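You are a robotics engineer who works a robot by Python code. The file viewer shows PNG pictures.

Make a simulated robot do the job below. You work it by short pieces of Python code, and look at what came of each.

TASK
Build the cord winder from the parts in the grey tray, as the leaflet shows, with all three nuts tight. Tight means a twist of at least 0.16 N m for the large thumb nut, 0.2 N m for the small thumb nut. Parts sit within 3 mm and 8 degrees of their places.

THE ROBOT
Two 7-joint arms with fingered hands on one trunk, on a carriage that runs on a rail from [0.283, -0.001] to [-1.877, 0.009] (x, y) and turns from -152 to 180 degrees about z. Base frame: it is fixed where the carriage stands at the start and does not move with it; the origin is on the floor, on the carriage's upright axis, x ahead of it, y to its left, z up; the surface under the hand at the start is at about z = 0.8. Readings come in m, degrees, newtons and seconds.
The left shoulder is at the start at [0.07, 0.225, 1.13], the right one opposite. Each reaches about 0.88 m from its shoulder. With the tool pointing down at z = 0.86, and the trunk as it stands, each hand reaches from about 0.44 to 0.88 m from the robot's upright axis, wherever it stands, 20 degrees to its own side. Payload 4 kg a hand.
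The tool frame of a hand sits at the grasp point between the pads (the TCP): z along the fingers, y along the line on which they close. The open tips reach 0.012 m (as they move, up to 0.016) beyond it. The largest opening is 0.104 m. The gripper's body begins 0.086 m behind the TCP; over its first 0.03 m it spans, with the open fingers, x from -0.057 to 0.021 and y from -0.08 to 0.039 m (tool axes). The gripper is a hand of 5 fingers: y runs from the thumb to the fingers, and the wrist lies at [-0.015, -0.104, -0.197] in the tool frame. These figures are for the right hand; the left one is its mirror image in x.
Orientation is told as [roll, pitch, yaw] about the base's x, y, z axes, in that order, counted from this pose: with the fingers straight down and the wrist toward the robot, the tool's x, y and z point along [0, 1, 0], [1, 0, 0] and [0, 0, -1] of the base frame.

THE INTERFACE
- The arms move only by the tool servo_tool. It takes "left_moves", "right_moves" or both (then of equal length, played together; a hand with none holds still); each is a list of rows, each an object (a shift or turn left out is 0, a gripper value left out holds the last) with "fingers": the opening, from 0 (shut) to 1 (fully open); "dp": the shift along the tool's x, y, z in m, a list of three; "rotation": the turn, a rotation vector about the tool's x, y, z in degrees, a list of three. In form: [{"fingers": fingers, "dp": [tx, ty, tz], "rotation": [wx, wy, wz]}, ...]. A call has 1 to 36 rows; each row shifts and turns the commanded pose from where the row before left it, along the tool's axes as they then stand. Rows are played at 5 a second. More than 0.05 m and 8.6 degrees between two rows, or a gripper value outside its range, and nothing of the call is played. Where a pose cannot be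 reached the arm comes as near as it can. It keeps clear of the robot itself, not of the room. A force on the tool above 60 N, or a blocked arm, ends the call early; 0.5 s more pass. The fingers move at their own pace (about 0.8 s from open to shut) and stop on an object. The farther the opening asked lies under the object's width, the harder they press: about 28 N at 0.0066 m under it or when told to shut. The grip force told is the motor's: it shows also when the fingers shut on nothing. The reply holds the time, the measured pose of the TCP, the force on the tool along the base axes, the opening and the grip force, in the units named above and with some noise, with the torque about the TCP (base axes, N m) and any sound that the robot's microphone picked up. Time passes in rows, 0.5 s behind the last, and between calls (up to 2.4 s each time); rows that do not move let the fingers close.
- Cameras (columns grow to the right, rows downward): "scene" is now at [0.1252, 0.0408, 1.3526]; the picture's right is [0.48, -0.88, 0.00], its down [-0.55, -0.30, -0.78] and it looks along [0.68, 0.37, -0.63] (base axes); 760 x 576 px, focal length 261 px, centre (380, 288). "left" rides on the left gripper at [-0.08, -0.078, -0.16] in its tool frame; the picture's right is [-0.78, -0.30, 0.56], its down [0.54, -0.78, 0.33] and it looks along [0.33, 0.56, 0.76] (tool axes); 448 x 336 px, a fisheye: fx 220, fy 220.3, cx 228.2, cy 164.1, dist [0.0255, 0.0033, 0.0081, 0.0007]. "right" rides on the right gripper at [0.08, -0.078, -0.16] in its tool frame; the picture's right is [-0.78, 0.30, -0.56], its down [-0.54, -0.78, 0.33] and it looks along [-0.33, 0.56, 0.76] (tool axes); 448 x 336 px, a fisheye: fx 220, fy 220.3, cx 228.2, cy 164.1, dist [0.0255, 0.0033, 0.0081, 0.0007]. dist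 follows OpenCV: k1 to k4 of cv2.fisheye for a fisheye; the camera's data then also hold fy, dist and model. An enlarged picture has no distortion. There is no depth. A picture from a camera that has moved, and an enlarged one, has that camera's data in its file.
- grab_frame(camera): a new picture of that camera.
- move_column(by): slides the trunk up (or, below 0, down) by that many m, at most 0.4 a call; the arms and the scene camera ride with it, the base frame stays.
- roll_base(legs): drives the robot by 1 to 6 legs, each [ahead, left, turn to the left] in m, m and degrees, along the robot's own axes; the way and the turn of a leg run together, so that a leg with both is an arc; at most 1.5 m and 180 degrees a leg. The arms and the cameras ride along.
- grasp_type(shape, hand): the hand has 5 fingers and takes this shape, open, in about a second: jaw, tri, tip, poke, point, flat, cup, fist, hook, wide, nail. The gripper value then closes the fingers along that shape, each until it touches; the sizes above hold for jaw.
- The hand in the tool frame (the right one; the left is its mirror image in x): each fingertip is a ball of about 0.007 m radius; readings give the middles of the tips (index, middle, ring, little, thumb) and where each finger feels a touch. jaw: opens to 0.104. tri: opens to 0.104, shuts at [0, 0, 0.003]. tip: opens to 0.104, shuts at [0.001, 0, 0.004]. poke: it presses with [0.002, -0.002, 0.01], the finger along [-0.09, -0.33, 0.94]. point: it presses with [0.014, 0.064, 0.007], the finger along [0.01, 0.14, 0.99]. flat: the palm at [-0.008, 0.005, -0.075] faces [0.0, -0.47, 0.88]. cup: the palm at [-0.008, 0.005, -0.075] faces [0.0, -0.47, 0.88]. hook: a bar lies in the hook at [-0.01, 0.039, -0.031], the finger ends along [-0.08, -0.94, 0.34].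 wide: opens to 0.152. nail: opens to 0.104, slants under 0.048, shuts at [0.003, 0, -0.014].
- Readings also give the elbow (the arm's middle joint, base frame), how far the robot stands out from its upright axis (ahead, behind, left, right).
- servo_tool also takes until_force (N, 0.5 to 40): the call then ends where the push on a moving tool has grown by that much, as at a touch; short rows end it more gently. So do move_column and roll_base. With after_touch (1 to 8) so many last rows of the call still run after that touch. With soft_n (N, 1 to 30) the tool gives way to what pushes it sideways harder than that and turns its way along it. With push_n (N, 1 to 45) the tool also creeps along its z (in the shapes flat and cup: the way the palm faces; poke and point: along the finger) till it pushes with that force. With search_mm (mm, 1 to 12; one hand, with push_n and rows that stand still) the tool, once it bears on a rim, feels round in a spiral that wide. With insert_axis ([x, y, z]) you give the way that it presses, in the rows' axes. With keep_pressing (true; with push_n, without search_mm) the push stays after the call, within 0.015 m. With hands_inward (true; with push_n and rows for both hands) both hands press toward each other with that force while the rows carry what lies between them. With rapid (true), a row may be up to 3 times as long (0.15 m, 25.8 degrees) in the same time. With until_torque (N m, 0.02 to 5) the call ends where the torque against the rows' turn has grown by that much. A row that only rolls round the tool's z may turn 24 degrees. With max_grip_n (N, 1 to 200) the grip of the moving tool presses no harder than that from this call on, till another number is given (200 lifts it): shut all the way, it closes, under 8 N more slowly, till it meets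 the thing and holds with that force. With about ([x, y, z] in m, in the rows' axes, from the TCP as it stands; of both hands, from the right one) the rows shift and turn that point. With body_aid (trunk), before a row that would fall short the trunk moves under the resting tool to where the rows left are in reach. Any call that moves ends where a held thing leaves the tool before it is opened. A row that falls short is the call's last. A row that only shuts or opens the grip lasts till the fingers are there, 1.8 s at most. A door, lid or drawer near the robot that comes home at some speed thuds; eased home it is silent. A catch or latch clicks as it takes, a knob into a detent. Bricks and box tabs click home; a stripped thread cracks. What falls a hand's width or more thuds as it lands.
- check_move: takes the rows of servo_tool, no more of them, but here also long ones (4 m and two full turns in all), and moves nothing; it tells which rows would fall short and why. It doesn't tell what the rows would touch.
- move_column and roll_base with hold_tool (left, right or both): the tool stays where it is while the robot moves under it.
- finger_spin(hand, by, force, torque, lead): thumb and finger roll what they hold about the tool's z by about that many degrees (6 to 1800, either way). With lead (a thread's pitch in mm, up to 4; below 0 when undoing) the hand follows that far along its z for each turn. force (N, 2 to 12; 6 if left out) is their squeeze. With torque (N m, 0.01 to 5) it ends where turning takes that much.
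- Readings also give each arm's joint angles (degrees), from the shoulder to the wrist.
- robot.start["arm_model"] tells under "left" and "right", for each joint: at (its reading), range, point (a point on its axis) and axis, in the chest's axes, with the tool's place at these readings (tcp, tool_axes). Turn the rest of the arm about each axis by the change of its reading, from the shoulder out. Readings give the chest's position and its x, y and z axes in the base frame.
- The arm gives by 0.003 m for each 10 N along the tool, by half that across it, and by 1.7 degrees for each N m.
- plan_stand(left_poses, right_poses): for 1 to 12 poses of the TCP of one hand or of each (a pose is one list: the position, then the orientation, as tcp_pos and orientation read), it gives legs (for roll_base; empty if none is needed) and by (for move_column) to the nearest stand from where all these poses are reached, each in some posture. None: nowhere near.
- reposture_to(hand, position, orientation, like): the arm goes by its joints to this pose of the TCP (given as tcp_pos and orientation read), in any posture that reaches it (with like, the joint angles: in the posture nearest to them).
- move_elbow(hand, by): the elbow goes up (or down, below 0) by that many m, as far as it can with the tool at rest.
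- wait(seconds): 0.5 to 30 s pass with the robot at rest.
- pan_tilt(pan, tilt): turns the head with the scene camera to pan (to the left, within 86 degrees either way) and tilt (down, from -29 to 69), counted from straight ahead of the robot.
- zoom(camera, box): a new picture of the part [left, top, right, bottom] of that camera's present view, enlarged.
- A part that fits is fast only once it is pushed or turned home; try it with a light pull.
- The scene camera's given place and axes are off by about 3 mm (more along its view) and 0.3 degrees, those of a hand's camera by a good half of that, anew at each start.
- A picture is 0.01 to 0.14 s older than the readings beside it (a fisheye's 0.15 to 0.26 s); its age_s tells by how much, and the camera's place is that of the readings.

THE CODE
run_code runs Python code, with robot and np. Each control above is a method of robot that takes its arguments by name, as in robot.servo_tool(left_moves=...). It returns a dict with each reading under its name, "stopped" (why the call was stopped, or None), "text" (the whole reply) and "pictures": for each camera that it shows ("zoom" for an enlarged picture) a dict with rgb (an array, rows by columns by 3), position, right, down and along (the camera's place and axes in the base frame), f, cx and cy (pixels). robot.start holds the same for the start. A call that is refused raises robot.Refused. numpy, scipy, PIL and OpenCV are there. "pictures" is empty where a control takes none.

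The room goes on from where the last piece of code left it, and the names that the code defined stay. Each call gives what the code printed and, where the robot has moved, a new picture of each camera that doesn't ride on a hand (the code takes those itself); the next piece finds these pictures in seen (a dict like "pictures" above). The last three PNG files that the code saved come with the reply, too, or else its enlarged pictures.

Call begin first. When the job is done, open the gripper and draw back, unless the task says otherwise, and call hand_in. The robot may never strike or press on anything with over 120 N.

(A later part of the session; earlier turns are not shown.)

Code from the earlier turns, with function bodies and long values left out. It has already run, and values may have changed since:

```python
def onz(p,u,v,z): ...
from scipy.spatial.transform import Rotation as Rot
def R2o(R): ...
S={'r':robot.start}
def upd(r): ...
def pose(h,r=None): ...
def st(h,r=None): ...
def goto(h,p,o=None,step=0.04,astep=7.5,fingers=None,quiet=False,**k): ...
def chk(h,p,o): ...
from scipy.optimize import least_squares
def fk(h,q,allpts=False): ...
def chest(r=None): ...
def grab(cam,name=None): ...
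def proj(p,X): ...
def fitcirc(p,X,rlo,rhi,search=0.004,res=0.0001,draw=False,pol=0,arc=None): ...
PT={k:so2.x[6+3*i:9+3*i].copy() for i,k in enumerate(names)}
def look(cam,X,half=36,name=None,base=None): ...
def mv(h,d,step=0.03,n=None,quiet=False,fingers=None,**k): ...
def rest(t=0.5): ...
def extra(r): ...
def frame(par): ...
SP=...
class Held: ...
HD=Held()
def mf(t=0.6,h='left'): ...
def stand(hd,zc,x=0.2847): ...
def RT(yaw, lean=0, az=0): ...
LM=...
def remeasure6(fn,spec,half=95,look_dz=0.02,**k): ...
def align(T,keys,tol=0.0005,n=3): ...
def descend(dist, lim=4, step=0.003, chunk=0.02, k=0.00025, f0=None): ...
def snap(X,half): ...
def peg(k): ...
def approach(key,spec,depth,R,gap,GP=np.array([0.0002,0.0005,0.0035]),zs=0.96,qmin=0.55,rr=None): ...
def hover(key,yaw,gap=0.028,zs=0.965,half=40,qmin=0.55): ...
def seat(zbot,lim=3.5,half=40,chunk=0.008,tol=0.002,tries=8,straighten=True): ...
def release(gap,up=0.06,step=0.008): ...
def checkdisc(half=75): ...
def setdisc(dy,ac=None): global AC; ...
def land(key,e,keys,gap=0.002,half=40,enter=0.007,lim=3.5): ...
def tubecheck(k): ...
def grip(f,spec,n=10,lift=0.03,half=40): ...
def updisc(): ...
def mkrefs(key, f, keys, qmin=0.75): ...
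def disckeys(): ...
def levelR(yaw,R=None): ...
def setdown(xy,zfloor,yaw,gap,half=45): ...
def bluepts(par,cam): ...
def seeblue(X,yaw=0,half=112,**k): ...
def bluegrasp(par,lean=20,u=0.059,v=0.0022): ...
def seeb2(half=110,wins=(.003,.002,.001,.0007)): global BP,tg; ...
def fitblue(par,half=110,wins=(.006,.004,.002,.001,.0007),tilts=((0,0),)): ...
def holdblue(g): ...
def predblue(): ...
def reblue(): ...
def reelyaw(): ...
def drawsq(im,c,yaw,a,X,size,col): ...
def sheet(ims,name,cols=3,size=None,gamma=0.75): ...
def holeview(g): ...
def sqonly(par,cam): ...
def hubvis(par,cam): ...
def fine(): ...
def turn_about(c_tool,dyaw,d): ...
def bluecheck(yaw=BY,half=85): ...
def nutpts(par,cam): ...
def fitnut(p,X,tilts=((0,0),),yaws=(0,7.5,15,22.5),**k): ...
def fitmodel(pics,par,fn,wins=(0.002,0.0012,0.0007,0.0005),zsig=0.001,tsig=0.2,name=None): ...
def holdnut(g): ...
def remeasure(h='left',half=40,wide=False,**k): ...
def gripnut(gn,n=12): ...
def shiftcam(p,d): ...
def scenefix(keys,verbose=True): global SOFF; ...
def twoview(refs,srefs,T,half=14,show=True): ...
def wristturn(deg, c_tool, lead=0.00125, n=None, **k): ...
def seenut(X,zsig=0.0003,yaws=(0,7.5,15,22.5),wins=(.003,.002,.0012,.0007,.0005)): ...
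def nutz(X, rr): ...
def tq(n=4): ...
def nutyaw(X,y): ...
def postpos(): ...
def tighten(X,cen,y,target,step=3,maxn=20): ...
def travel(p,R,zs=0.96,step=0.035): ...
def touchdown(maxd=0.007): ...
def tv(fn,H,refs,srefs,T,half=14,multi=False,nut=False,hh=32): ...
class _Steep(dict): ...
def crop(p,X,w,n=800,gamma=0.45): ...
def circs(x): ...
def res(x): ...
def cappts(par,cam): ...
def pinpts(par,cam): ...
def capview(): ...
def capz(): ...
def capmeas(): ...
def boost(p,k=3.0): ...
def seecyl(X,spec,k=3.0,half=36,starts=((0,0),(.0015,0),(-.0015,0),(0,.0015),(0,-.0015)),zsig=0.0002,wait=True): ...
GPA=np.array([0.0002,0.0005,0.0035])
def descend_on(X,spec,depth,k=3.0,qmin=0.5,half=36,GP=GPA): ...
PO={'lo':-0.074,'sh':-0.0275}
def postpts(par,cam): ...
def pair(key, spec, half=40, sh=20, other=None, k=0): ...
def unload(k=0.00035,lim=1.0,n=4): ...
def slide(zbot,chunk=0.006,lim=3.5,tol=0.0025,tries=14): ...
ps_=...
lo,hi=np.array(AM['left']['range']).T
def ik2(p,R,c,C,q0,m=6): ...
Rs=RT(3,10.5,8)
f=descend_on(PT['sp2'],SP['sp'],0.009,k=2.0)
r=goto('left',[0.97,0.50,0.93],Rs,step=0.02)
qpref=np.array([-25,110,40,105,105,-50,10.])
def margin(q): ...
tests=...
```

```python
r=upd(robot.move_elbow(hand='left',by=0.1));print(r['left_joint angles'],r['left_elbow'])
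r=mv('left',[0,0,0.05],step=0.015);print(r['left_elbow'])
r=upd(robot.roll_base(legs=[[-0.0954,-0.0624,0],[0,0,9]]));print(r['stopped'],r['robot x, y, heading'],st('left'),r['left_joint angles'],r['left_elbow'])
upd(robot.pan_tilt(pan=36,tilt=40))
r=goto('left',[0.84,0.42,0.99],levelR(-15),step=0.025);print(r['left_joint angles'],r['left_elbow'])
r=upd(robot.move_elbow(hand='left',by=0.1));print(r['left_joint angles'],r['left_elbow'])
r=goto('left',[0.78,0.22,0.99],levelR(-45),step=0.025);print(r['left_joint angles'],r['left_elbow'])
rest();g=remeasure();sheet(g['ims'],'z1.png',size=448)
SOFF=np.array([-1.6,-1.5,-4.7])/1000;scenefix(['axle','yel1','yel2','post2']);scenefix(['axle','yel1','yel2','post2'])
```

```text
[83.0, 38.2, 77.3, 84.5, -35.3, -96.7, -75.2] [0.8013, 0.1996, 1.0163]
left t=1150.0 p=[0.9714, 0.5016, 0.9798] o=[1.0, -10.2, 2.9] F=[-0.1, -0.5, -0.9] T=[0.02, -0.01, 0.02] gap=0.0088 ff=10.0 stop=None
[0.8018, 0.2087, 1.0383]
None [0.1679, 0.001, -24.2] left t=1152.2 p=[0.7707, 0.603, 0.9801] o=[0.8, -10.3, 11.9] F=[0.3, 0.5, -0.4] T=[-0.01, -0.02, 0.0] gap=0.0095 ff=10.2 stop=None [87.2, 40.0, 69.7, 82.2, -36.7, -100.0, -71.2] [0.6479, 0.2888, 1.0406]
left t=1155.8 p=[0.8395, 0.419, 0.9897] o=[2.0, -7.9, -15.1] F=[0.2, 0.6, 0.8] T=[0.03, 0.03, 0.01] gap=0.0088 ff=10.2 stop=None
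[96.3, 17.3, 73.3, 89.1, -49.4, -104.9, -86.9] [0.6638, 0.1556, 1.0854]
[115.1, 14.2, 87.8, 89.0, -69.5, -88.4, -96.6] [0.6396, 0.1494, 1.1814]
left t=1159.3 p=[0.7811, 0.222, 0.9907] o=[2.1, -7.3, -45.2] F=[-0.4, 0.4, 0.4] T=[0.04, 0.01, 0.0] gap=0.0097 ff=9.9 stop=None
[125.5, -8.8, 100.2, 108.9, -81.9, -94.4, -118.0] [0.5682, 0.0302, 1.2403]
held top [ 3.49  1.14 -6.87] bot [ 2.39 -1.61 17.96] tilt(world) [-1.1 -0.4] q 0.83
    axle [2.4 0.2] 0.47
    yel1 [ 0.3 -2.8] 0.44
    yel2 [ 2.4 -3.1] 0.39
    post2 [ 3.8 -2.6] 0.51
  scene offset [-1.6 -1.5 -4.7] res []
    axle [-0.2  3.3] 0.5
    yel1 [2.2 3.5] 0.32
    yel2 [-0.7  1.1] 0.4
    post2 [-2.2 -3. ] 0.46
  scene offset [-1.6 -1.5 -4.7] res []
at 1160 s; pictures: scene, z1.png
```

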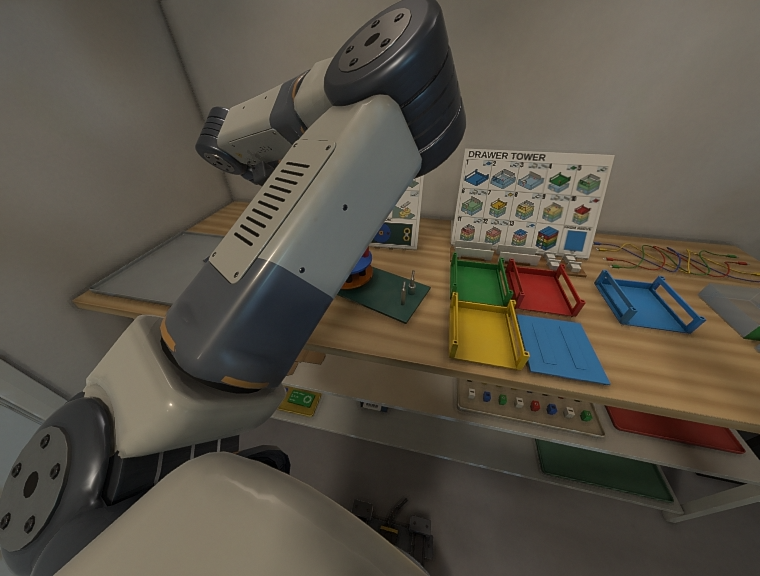

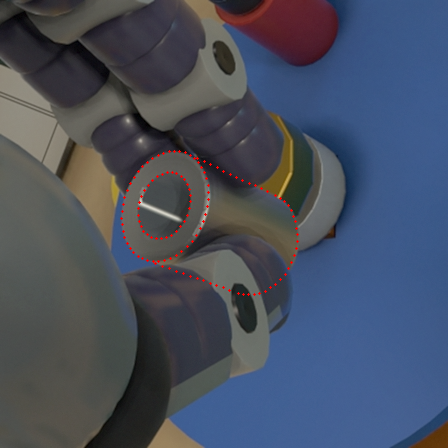

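```python
mv('left',[0,0,0.04],step=0.015,quiet=True);rest()
b=grab('left');sheet([b],'z0.png',size=800)
for k_ in ('axle','post1','post2','yel1','yel2'):
    u,v=proj(b,PT[k_])[0]
    if 20<u<428 and 20<v<316:
        f_=fitcirc(look('left',PT[k_],base=b),PT[k_],*LM[k_],search=0.006);print(k_,((f_['C']-PT[k_])*1000).round(1),round(f_['q'],2))
pc=look('left',np.array([0.771,0.21,0.905]),half=45,base=b);gc=fitmodel([pc],np.r_[0.770,0.196,0.919,0,0],cappts,zsig=0.0002,wins=(.003,.002,.001,.0007,.0004));print('cap',gc['C'],gc['tilt'],gc['q'])
sheet(gc['ims'],'z1.png',size=600)
# elbow path of that swing, from the arm model
c,C=np.array([0.2838,-0.0005,1.0514]),Rot.from_euler('z',-33.2,degrees=True).as_matrix();q=np.array([-31.8,62.0,79.1,84.8,59.2,-79.5,-5.5]);Pq,Tq=fk('left',q)
for j1 in range(-30,84,10):
    so=least_squares(lambda y:np.r_[(fk('left',np.r_[j1,y])[0]-Pq)*1000,np.degrees(Rot.from_matrix(fk('left',np.r_[j1,y])[1].T@Tq).as_rotvec())],q[1:]);q=np.r_[j1,so.x]
    print(j1,(C@fk('left',q,True)[2][3]+c).round(3),q.round(0))
```

```text
axle [-1.9 -1.7  0. ] 0.39
post1 [ 3.2 -3.5  0. ] 0.47
post2 [4.4 1.3 0. ] 0.4
yel1 [-0.3 -0.9  0. ] 1.0
yel2 [-4.1  5.3  0. ] 0.32
cap [0.77141501 0.19803805 0.91899931] [-6.82328758 -5.11678681] 0.29069767441860467
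-30 [0.578 0.445 0.925] [-30.  62.  79.  85.  58. -80.  -6.]
-20 [0.594 0.431 0.909] [-20.  61.  75.  85.  53. -85.  -9.]
-10 [0.613 0.414 0.896] [-10.  59.  73.  85.  48. -89. -12.]
0 [0.634 0.394 0.885] [  0.  58.  71.  85.  42. -93. -17.]
10 [0.656 0.372 0.878] [ 10.  56.  69.  85.  35. -97. -21.]
20 [0.681 0.347 0.877] [  20.   53.   68.   85.   27. -100.  -27.]
30 [0.706 0.321 0.881] [  30.   51.   68.   85.   18. -103.  -34.]
40 [0.73  0.294 0.893] [  40.   48.   68.   85.    9. -105.  -41.]
50 [0.754 0.267 0.912] [  50.   45.   70.   85.   -1. -105.  -49.]
60 [0.774 0.241 0.939] [  60.   43.   71.   85.  -12. -104.  -58.]
70 [0.79  0.219 0.973] [  70.   41.   74.   85.  -22. -102.  -66.]
80 [0.8   0.202 1.012] [ 80.  39.  77.  85. -32. -98. -73.]
at 1161 s; pictures: scene, z0.png, z1.png
```

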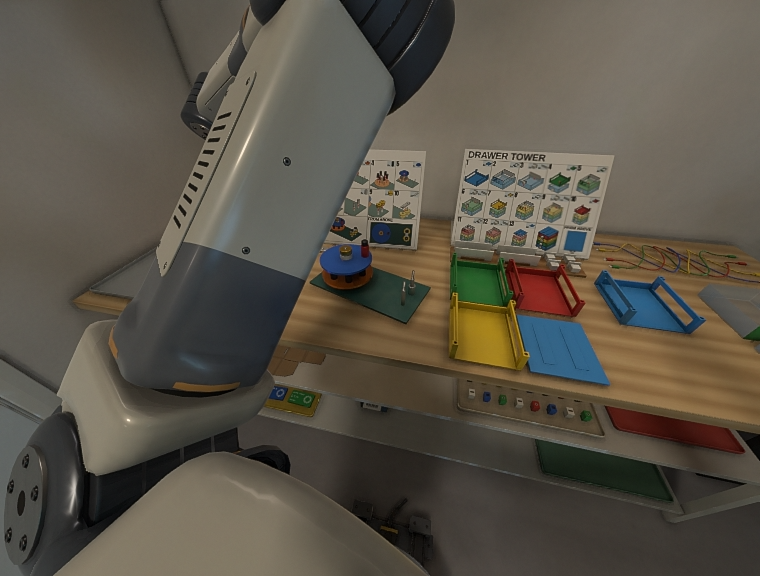

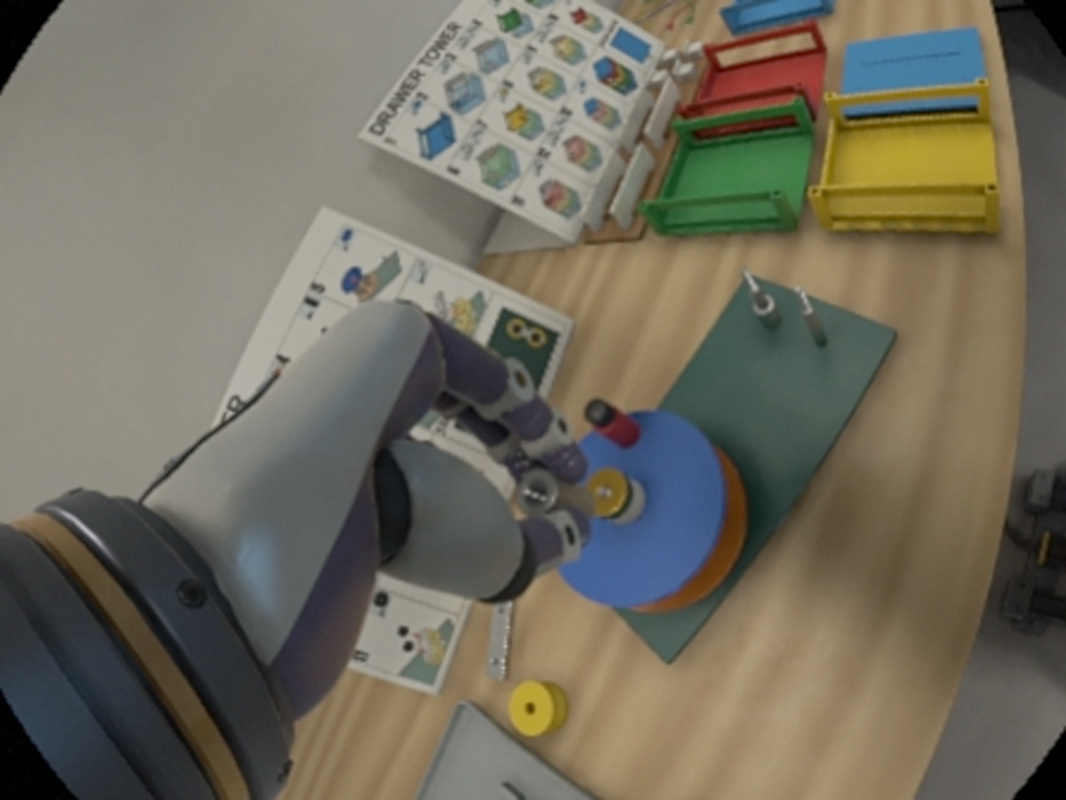

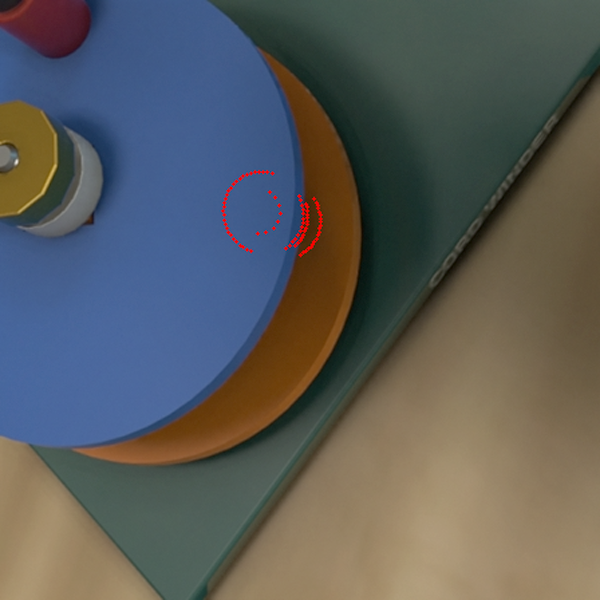

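```python
r=upd(robot.move_column(by=0.22));print(r['stopped'],st('left'),r['left_elbow'],r['chest position'])
r=goto('left',[0.72,0.40,1.22],levelR(-15),step=0.025);print(r['left_joint angles'],r['left_elbow'])
c,C=chest();tp,tR=pose('left')
q,e=ik2(tp,tR,c,C,np.array([-30,95,60,105,85,-60,10.]),m=10);print(q.round(0),e,(C@fk('left',q,True)[2][3]+c).round(3))
sheet([look('scene',np.array([0.82,0.18,0.84]),half=60)],'z1.png',size=900)
```

```text
None left t=1164.7 p=[0.7788, 0.2216, 1.2498] o=[1.9, -7.3, -45.2] F=[-0.3, 0.3, -0.5] T=[0.0, -0.01, 0.01] gap=0.0078 ff=10.2 stop=None [0.528, 0.0594, 1.5128] [0.1712, -0.0006, 1.2639]
left t=1166.9 p=[0.721, 0.4005, 1.2182] o=[2.5, -7.2, -15.2] F=[0.0, -0.4, 0.3] T=[-0.01, 0.0, 0.0] gap=0.0078 ff=10.4 stop=None
[145.8, 8.2, 97.1, 111.8, -94.2, -70.3, -114.4] [0.5265, 0.1597, 1.5392]
[-35.  65.  83. 112.  79. -95.   1.] 0.00020853460327927692 [0.392 0.494 1.162]
at 1167 s; pictures: scene, z1.png
```

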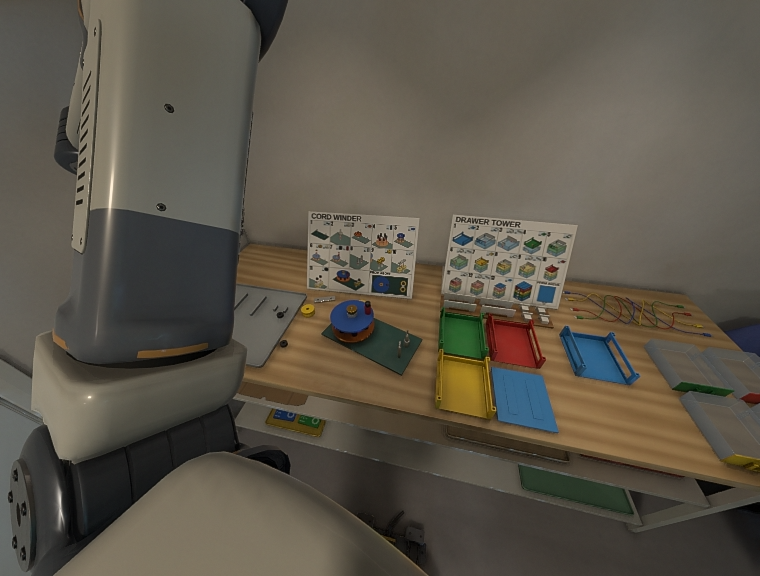

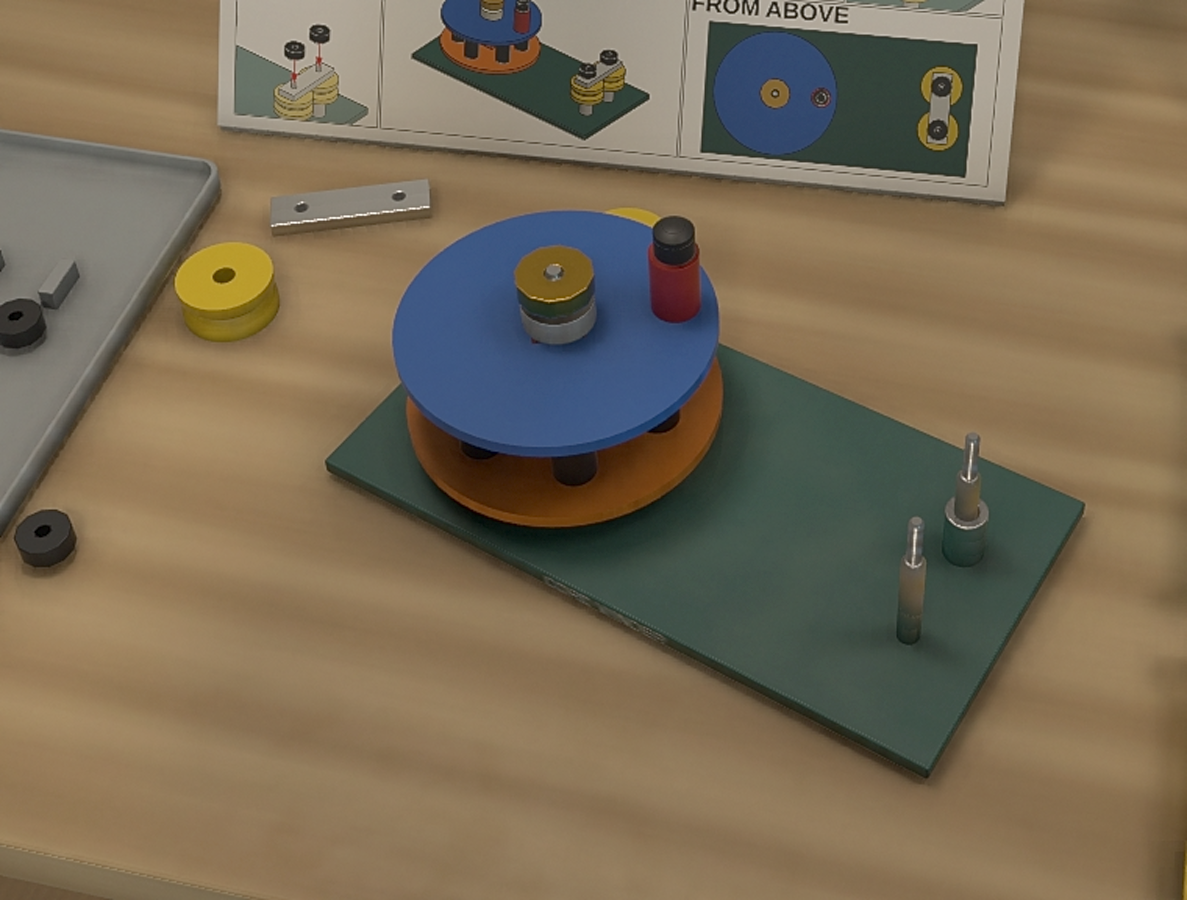

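```python
r=upd(robot.reposture_to(hand='left',position=[float(v) for v in tp],orientation=[float(v) for v in R2o(tR)],like=[float(v) for v in q]));print(r['stopped'],st('left'),r['left_joint angles'],r['left_elbow'],extra(r))
rest();g=remeasure();sheet(g['ims'],'z2.png',size=400)
b=grab('scene');ps_=shiftcam(look('scene',np.array([0.80,0.16,0.84]),half=50,base=b),SOFF);sheet([ps_],'z1.png',size=900)
```

```text
Traceback (most recent call last):
  File "code155", line 1, in <module>
    r=upd(robot.reposture_to(hand='left',position=[float(v) for v in tp],orientation=[float(v) for v in R2o(tR)],like=[float(v) for v in q]));print(r['stopped'],st('left'),r['left_joint angles'],r['left_elbow'],extra(r))
          ~~~~~~~~~~~~~~~~~~^^^^^^^^^^^^^^^^^^^^^^^^^^^^^^^^^^^^^^^^^^^^^^^^^^^^^^^^^^^^^^^^^^^^^^^^^^^^^^^^^^^^^^^^^^^^^^^^^^^^^^^^^^^^^^^^
Refused: it found no way there; nothing moved
at 1167 s; pictures: scene
```

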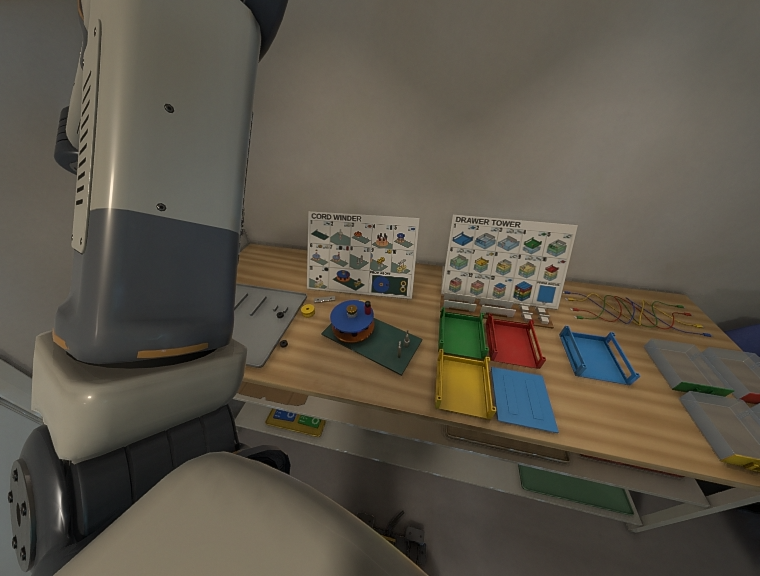

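```python
Rq=RT(12,10.5,17);Pq=[0.771,0.601,1.15]
r=goto('left',Pq,Rq,step=0.025);print(r['left_joint angles'],r['left_elbow'],r['chest position'])
try:
    r=upd(robot.reposture_to(hand='left',position=Pq,orientation=[float(v) for v in R2o(Rq)],like=[-50,65,85,85,70,-70,0]));print(r['stopped'],st('left'),r['left_joint angles'],r['left_elbow'],extra(r))
except robot.Refused as e: print('refused',e)
```

```text
left t=1169.4 p=[0.7699, 0.5994, 1.1524] o=[0.9, -10.2, 11.8] F=[-0.6, 0.0, -0.5] T=[0.04, -0.02, 0.01] gap=0.0079 ff=10.0 stop=None
[138.9, 35.3, 97.4, 85.0, -82.9, -56.2, -99.0] [0.576, 0.2955, 1.464] [0.1691, -0.0006, 1.2643]
None left t=1176.0 p=[0.771, 0.6019, 1.1494] o=[0.8, -10.5, 11.7] F=[-0.3, 0.1, 0.3] T=[0.01, 0.03, -0.01] gap=0.0089 ff=9.7 stop=None [-46.5, 63.3, 84.3, 84.7, 66.2, -73.2, -2.1] [0.3681, 0.5012, 1.1727] {'left_touch': [[-0.0035, 0.0056, 0.0042], [0.0084, 0.009, 0.0042], None, None, [0.0035, -0.0065, 0.0031]]}
at 1176 s; pictures: scene
```

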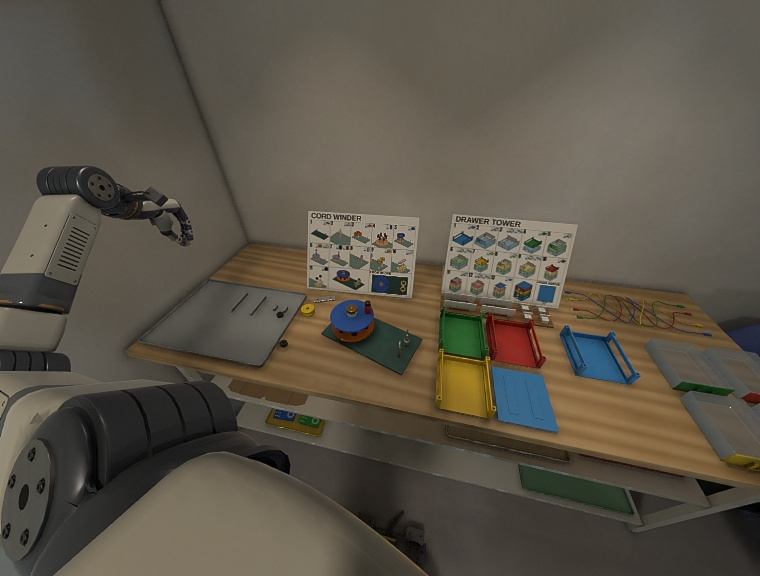

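```python
r=goto('left',[0.76,0.36,1.19],levelR(-25),step=0.025);print(r['left_joint angles'],r['left_elbow'])
r=goto('left',[0.75,0.16,1.19],levelR(-45),step=0.025);print(r['left_joint angles'],r['left_elbow'])
assert r['left_elbow'][2]>1.22
r=upd(robot.move_column(by=-0.19));print(r['stopped'],st('left'),r['left_elbow'],r['chest position'])
rest();g=remeasure()
bh=grab('left');bs=grab('scene');ps_=shiftcam(look('scene',np.array([0.80,0.16,0.84]),half=60,base=bs),SOFF);sheet([ps_],'z1.png',size=900);sheet([bh],'z2.png',size=900)
```

```text
left t=1178.5 p=[0.7612, 0.3594, 1.1907] o=[2.7, -6.2, -24.9] F=[-0.6, 0.3, -0.2] T=[0.01, 0.02, -0.02] gap=0.0089 ff=9.5 stop=None
[-44.2, 69.9, 78.6, 108.5, 84.6, -81.7, -3.3] [0.3982, 0.5012, 1.1956]
left t=1180.6 p=[0.7508, 0.1588, 1.1886] o=[2.5, -6.1, -45.1] F=[0.5, 1.0, -0.5] T=[-0.02, -0.01, -0.02] gap=0.0087 ff=10.2 stop=None
[-44.3, 87.8, 65.8, 119.9, 91.0, -67.0, 8.3] [0.471, 0.4854, 1.2651]
None left t=1183.4 p=[0.7509, 0.1594, 1.0006] o=[2.5, -6.3, -45.1] F=[-0.7, -0.1, -0.6] T=[-0.03, -0.03, -0.01] gap=0.008 ff=10.3 stop=None [0.4751, 0.4827, 1.075] [0.1701, -0.0005, 1.075]
held top [ 3.55  1.17 -7.23] bot [ 2.93 -1.26 17.64] tilt(world) [ 0.3 -1.2] q 0.84
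at 1184 s; pictures: scene, z1.png, z2.png
```

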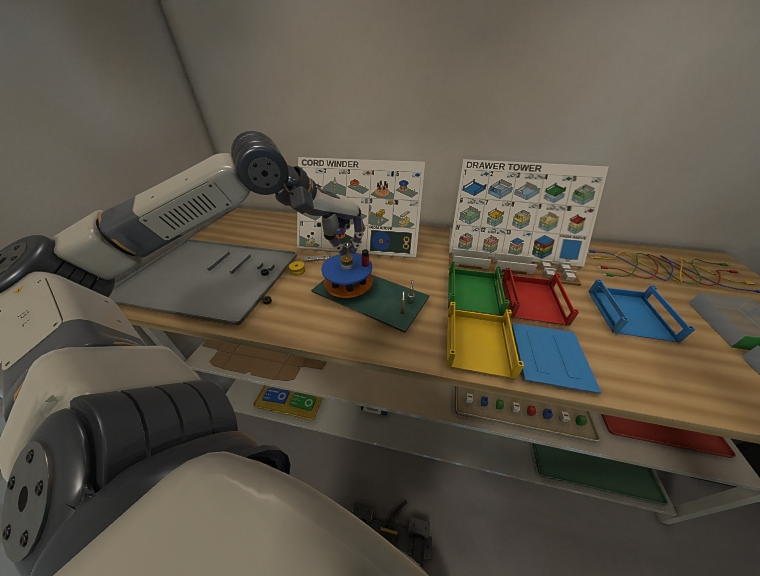

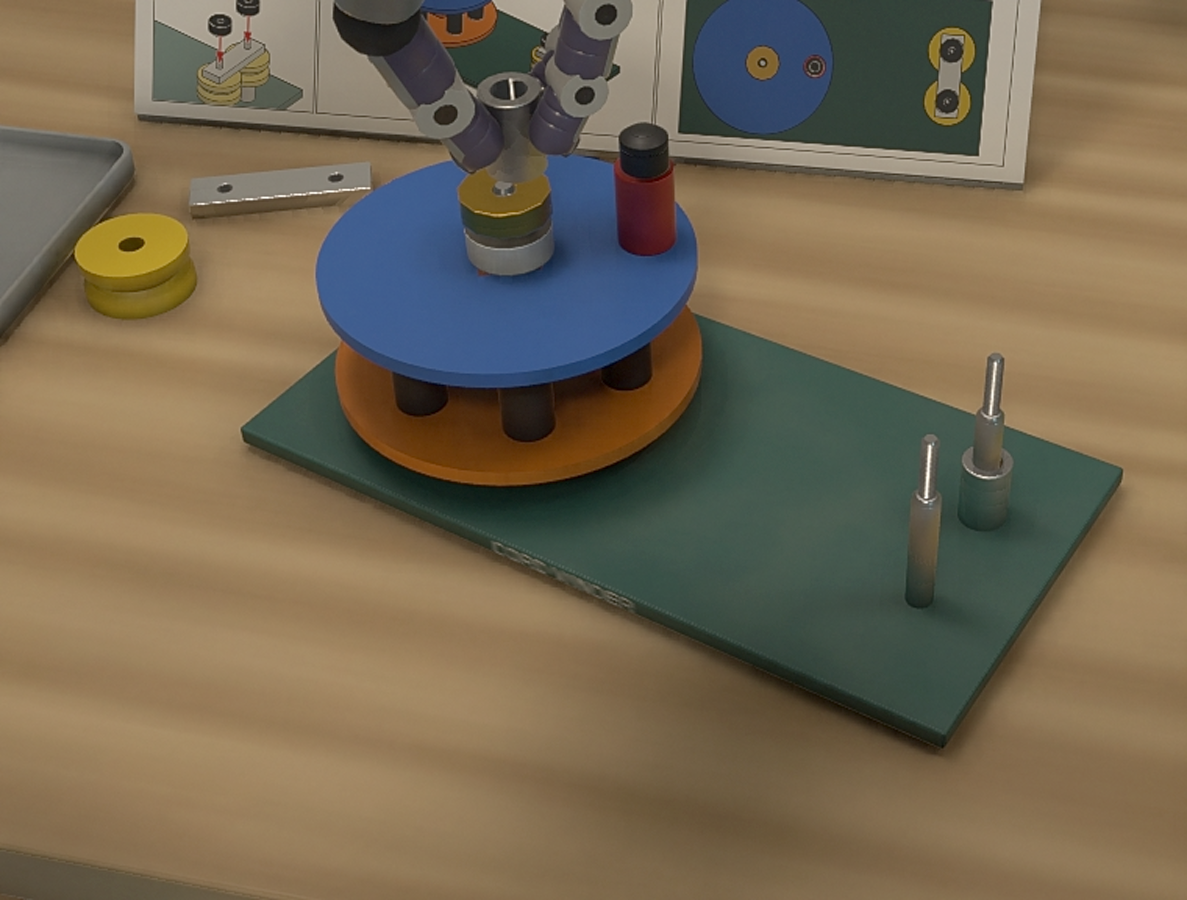

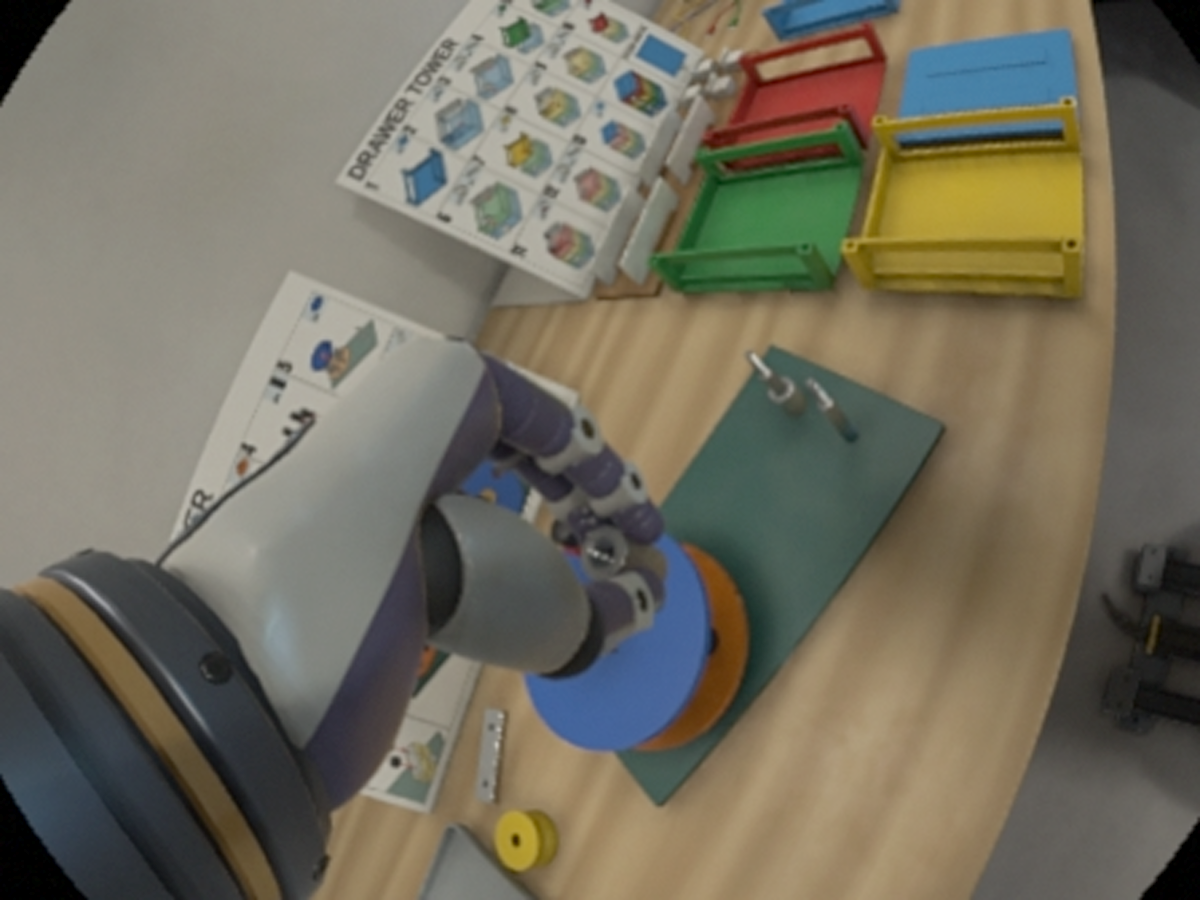

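```python
OLD={k_:PT[k_].copy() for k_ in ('axle','post1','post2','yel2')}
ks=900/576;kh=900/336
for nm,(u,v),z in (('axle',(503,186),0.9044),('cap',(644,133),0.922),('post1',(995,357),0.8834),('post2',(930,439),0.8834),('yel1',(131,244),0.8232),('barL',(225,188),.809),('barR',(335,177),.809)):
    X=onz(ps_,u/ks,v/ks,z);print(nm,X.round(4))
    if nm in('axle','cap'): PT[nm]=X
for nm,(u,v) in (('post1',(750,354)),('post2',(811,382))):
    X=onz(bh,u/kh,v/kh,0.8834);ph=look('left',X-[0,0,0.02],half=30,base=bh);PO['lo']=-0.074 if nm=='post2' else -0.049
    a=fitmodel([ph],np.r_[X,0,0],postpts,tsig=0.001,zsig=0.0001,wins=(.003,.002,.0012,.0007,.0004));print(nm,X.round(4),a['C'].round(4),a['q']);PT[nm]=np.r_[a['C'][:2],0.8834]
d=PT['post1']-PT['post2'];m=(PT['post1']+PT['post2'])/2;v=PT['axle']-m
print('post line',np.degrees(np.arctan2(d[1],d[0])),np.linalg.norm(d),'axis',np.degrees(np.arctan2(-v[0],v[1])),np.hypot(*v[:2]))
m0=(OLD['post1']+OLD['post2'])/2;print('plate middle moved',((m+PT['axle'])/2-(m0+OLD['axle'])/2).round(4))
cv_=PT['cap']-PT['axle'];print('crank yaw',np.degrees(np.arctan2(cv_[0],-cv_[1])))
```

```text
axle [0.8535 0.2037 0.9044]
cap [0.8711 0.1554 0.922 ]
post1 [0.818  0.0212 0.8834]
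post2 [0.7715 0.0369 0.8834]
yel1 [0.8963 0.386  0.8232]
barL [0.9632 0.376  0.809 ]
barR [0.9817 0.3312 0.809 ]
post1 [0.814  0.0234 0.8834] [0.8132 0.0248 0.8834] 0.625
post2 [0.7689 0.0384 0.8834] [0.7714 0.0374 0.8834] 0.8448275862068966
post line -16.73837053477541 0.04371726009324154 axis -19.50776234723544 0.183167501424234
plate middle moved [ 0.0529 -0.038  -0.    ]
crank yaw 20.045948224730214
at 1184 s; pictures: 3061_zoom.png, 3062_zoom.png
```

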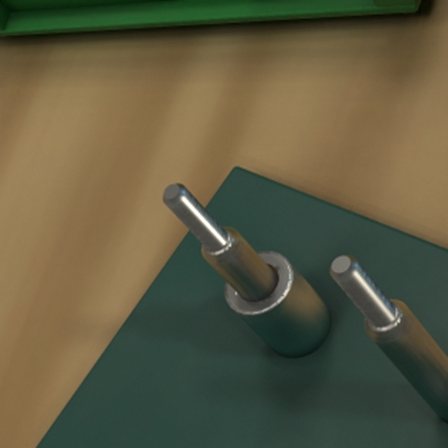

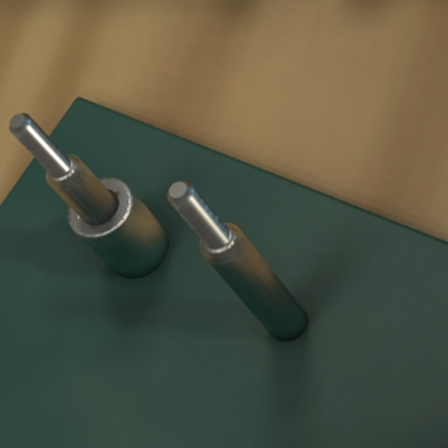

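```python
PT['post1']=np.array([0.8178,0.0216,0.8834]);PO['lo']=-0.074
for y in (-70,-80,-88):
    R=levelR(y);c,C=chest()
    for z in (0.93,0.83):
        out=[m for m in (25,15,8) if ik2(np.array([0.7714,0.0374,z]),R,c,C,qpref,m=m)[1]<1]
        print(y,z,out,chk('left',[0.7714,0.0374,z],R2o(R))['text'].split('\n')[0][:150])
f,e=hover('post2',-82,gap=0.028,zs=0.99)
PT['post2']=np.r_[f['C'][:2],0.8834] if f['q']>0.6 else PT['post2']
g,e,Tt=pair('post2',SP['sp'])
```

```text
-70 0.93 [25, 15, 8] every row is in reach
-70 0.83 [15, 8] every row is in reach
-80 0.93 [25, 15, 8] every row is in reach
-80 0.83 [15, 8] every row is in reach
-88 0.93 [15, 8] every row is in reach
-88 0.83 [8] every row is in reach
 travel [0.7685, 0.0378, 0.9284] [1.3, -5.6, -82.0] [-50.8, 112.5, 48.0, 104.0, 127.3, -45.1, -39.9] elbow [0.5611, 0.4077, 1.1533]
held top [ 3.27  1.11 -7.68] bot [ 2.57 -1.34 17.19] tilt(world) [-0.   0.3] q 0.87
 target [-2.9  2.2  0. ] err [ -3.2   1.8 -27.8] q 0.5
 post [ 0.5 -1.4 -0. ] 0.76 scene shift [-0.4 -0.5  0. ] 0.84
held top [ 3.86  1.73 -6.51] bot [ 3.21 -0.36 18.39] tilt(world) [-0.8  0. ] q 0.75
 err [ -0.7  -0.7 -26.8]
at 1188 s; pictures: scene, z1.png, z2.png
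```

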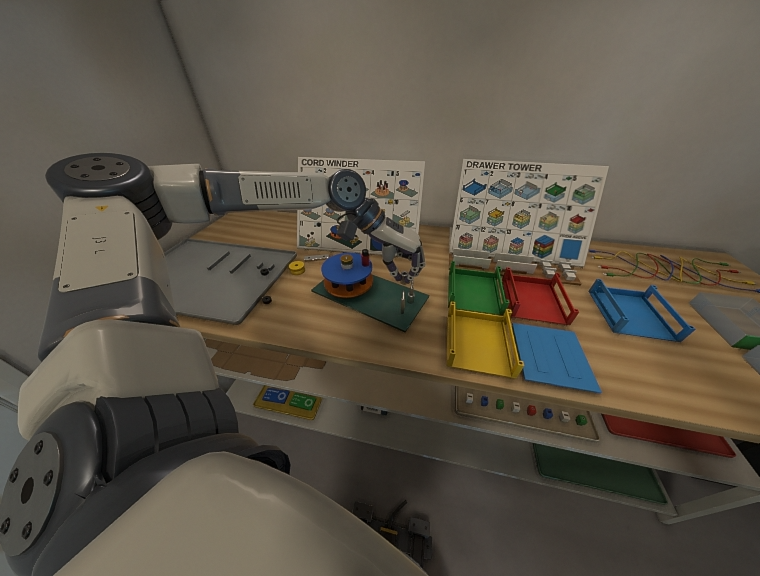

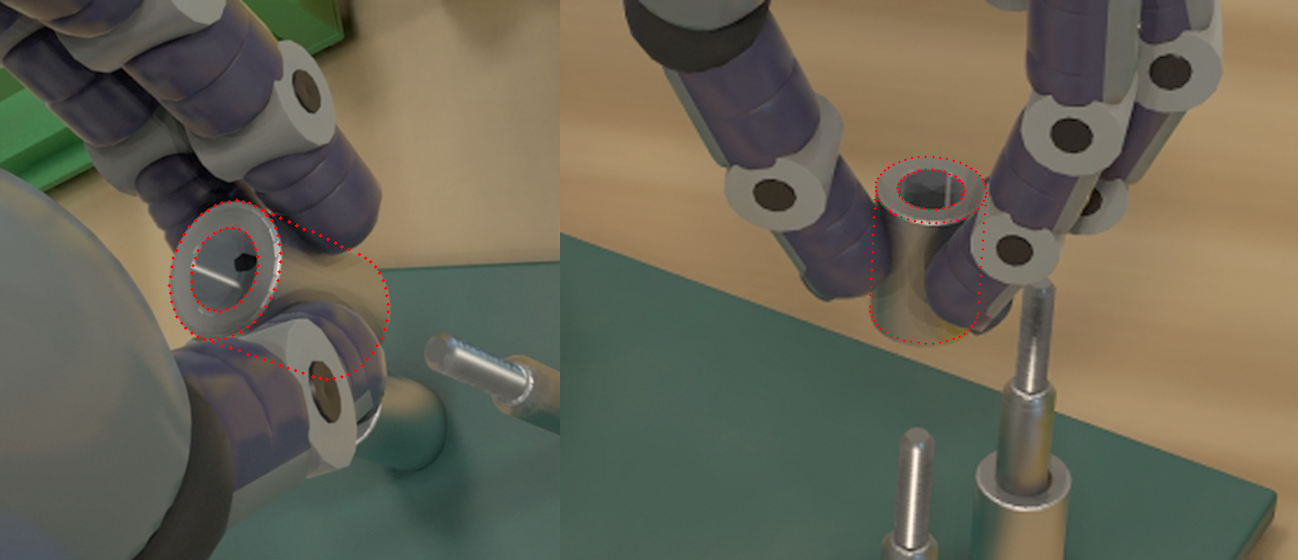

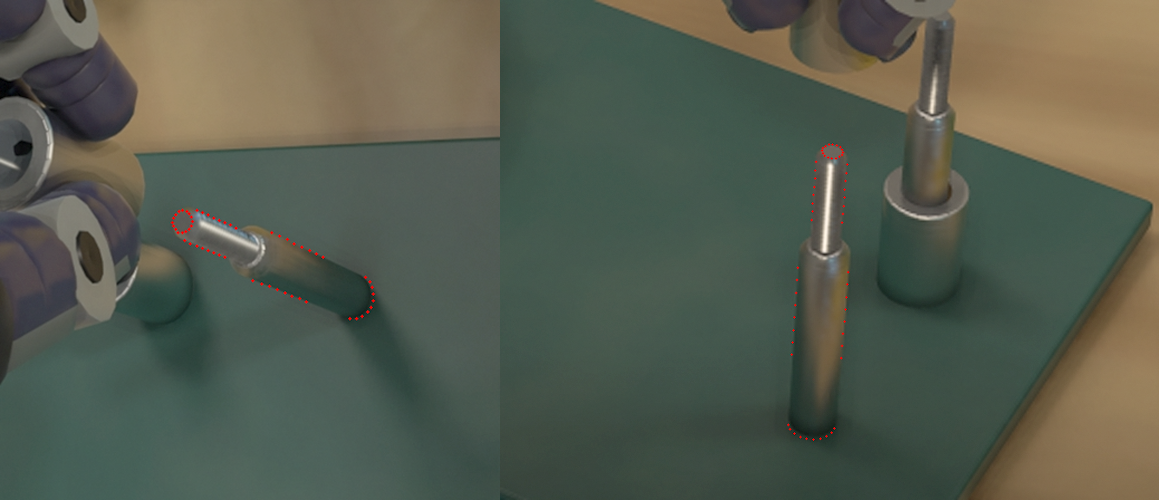

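```python
PT['post2']=Tt.copy();PT['post2'][2]=0.8834
def postpts(par,cam):
    R=frame(par);v=R.T@(cam-par[:3]);az=np.arctan2(v[1],v[0]);L=[]
    def arc(r,z,a0,a1,m):
        th=az+np.linspace(a0,a1,m);L.append((np.c_[r*np.cos(th),r*np.sin(th),np.full(m,z)],np.c_[-np.sin(th),np.cos(th),0*th]))
    def side(r,z0,z1,m):
        for sg in (-1,1):
            t=az+sg*np.pi/2;z=np.linspace(z0,z1,m);L.append((np.c_[np.full(m,r*np.cos(t)),np.full(m,r*np.sin(t)),z],np.tile([0,0,1.],(m,1))))
    if PO.get('top',True): arc(.002,0,0,2*np.pi*15/16,16);side(.003,-.003,-.018,8)
    if PO['lo']<-.035: side(.005,-.031 if PO.get('top',True) else -.036,max(PO['lo']+.003,-.062),8)
    if PO['lo']<-.07: arc(.005,PO['lo'],-1.3,1.3,12)
    elif PO['lo']<-.045: arc(.009,PO['lo'],-1.9,1.9,20);arc(.009,-.074,-1.3,1.3,14)
    return np.vstack([l[0] for l in L])@R.T+par[:3],np.vstack([l[1] for l in L])@R.T
mv('left',[e[0],e[1],e[2]+0.003],step=0.008)
PO['top']=False
g,e,Tt=pair('post2',SP['sp'])
assert np.hypot(*e[:2])<0.003
r=mv('left',[e[0],e[1],e[2]-0.020],step=0.003,until_force=3);print(mf())
g,e,Tt=pair('post2',SP['sp'])
```

```text
left t=1188.7 p=[0.7671, 0.0366, 0.9059] o=[1.4, -5.6, -81.9] F=[0.1, 0.0, 0.5] T=[-0.01, 0.0, 0.01] gap=0.0081 ff=9.8 stop=None
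 post [ 0.7 -0.1 -0. ] 0.96 scene shift [-0.5 -0.6  0. ] 1.0
held top [ 4.13  2.   -6.06] bot [ 3.59 -0.08 18.84] tilt(world) [-0.8 -0.3] q 0.75
 err [ 1.   0.7 -3.9]
left t=1191.3 p=[0.7686, 0.0361, 0.8797] o=[1.4, -5.6, -81.9] F=[0.5, -0.2, 0.0] T=[0.01, 0.01, 0.01] gap=0.0081 ff=10.4 stop=None
[ 0.29 -0.15 -0.06]
 post [-0.4 -0.5 -0. ] 0.93 scene shift [-1.7 -1.   0. ] 1.0
held top [ 4.04  1.92 -6.29] bot [ 3.58 -0.26 18.61] tilt(world) [-0.6 -0.4] q 0.74
 err [-0.8  0.6 21.3]
at 1192 s; pictures: scene, z1.png, z2.png
```

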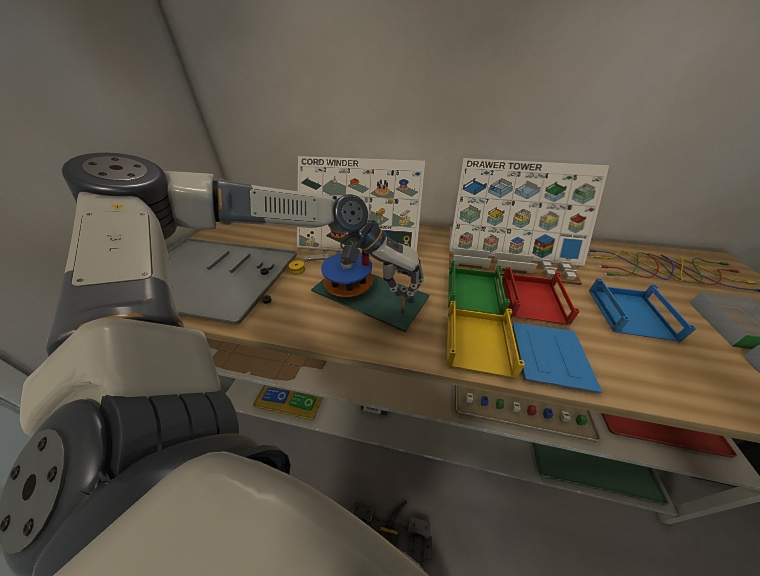

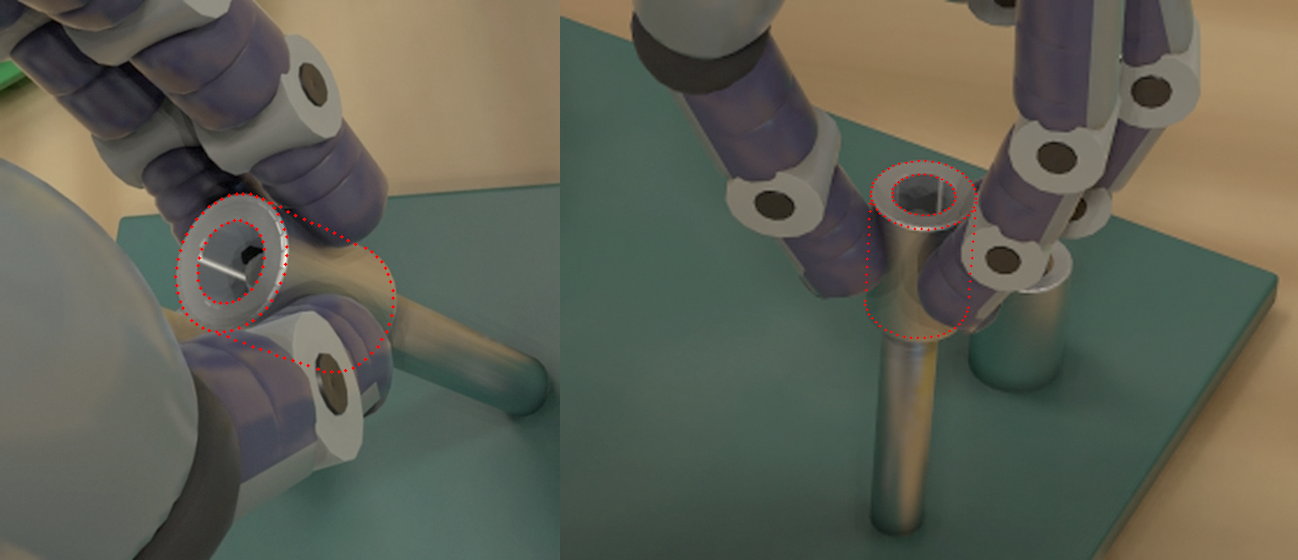

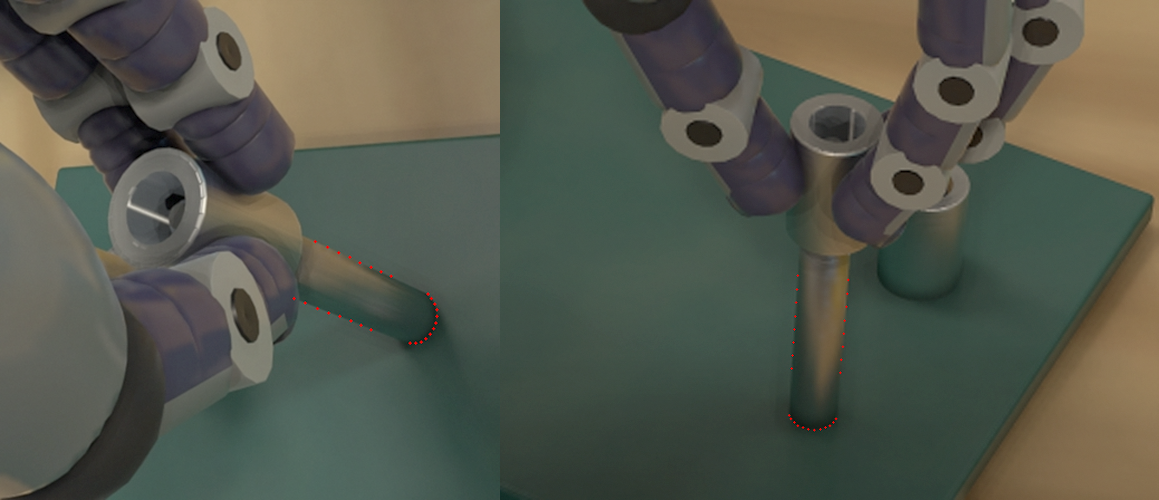

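```python
mv('left',[e[0],e[1],0],quiet=True)
r=mv('left',[0,0,-0.009],step=0.001,until_force=3);print(mf())
if not r['stopped']:
    for i in range(3):
        F=unload();r=mv('left',[0,0,-0.009],step=0.0015,until_force=3);print(F,r['left_joint angles'])
        if r['stopped']: break
tp,tR=pose('left');print('bottom',tp+tR@HD.bot,'post1 in tool',tR.T@(PT['post1']-tp),S['r']['left_fingertips'])
sheet([look('scene',PT['post2']+[0,0,0.0],half=36)],'z2.png',size=700)
```

```text
left t=1195.4 p=[0.767, 0.0382, 0.8704] o=[1.3, -5.6, -82.0] F=[0.6, -0.1, 0.2] T=[-0.04, -0.03, 0.02] gap=0.0081 ff=9.7 stop=None
[-0.02  0.24 -0.39]
left t=1198.5 p=[0.7684, 0.0382, 0.8612] o=[1.4, -5.6, -81.9] F=[-0.3, -0.6, 0.1] T=[-0.01, -0.01, 0.02] gap=0.0089 ff=9.8 stop=None
[-0.3   0.    0.02] [-53.3, 115.1, 38.5, 104.5, 131.7, -34.0, -47.9]
left t=1200.9 p=[0.7673, 0.0381, 0.8513] o=[1.4, -5.6, -82.0] F=[-0.4, -0.1, 0.8] T=[0.02, 0.0, 0.04] gap=0.0095 ff=10.1 stop=None
[-0.14 -0.91 -0.04] [-54.8, 115.2, 38.6, 104.3, 131.8, -33.0, -48.6]
left t=1203.3 p=[0.7674, 0.0373, 0.8448] o=[1.4, -5.6, -82.0] F=[-1.3, 0.4, -0.1] T=[-0.01, 0.04, 0.0] gap=0.0095 ff=10.0 stop=None
[-0.22 -0.42 -0.22] [-56.2, 115.4, 38.8, 104.1, 132.0, -32.1, -49.4]
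bottom [0.77161312 0.03633107 0.82634823] post1 in tool [ 0.04859504  0.02622056 -0.03503733] [[-0.0077, 0.0071, 0.003], [0.0089, 0.0124, 0.0034], [0.0252, -0.005, -0.0661], [0.0368, -0.0062, -0.0703], [0.0008, -0.0127, 0.0017]]
at 1203 s; pictures: scene, z2.png
```

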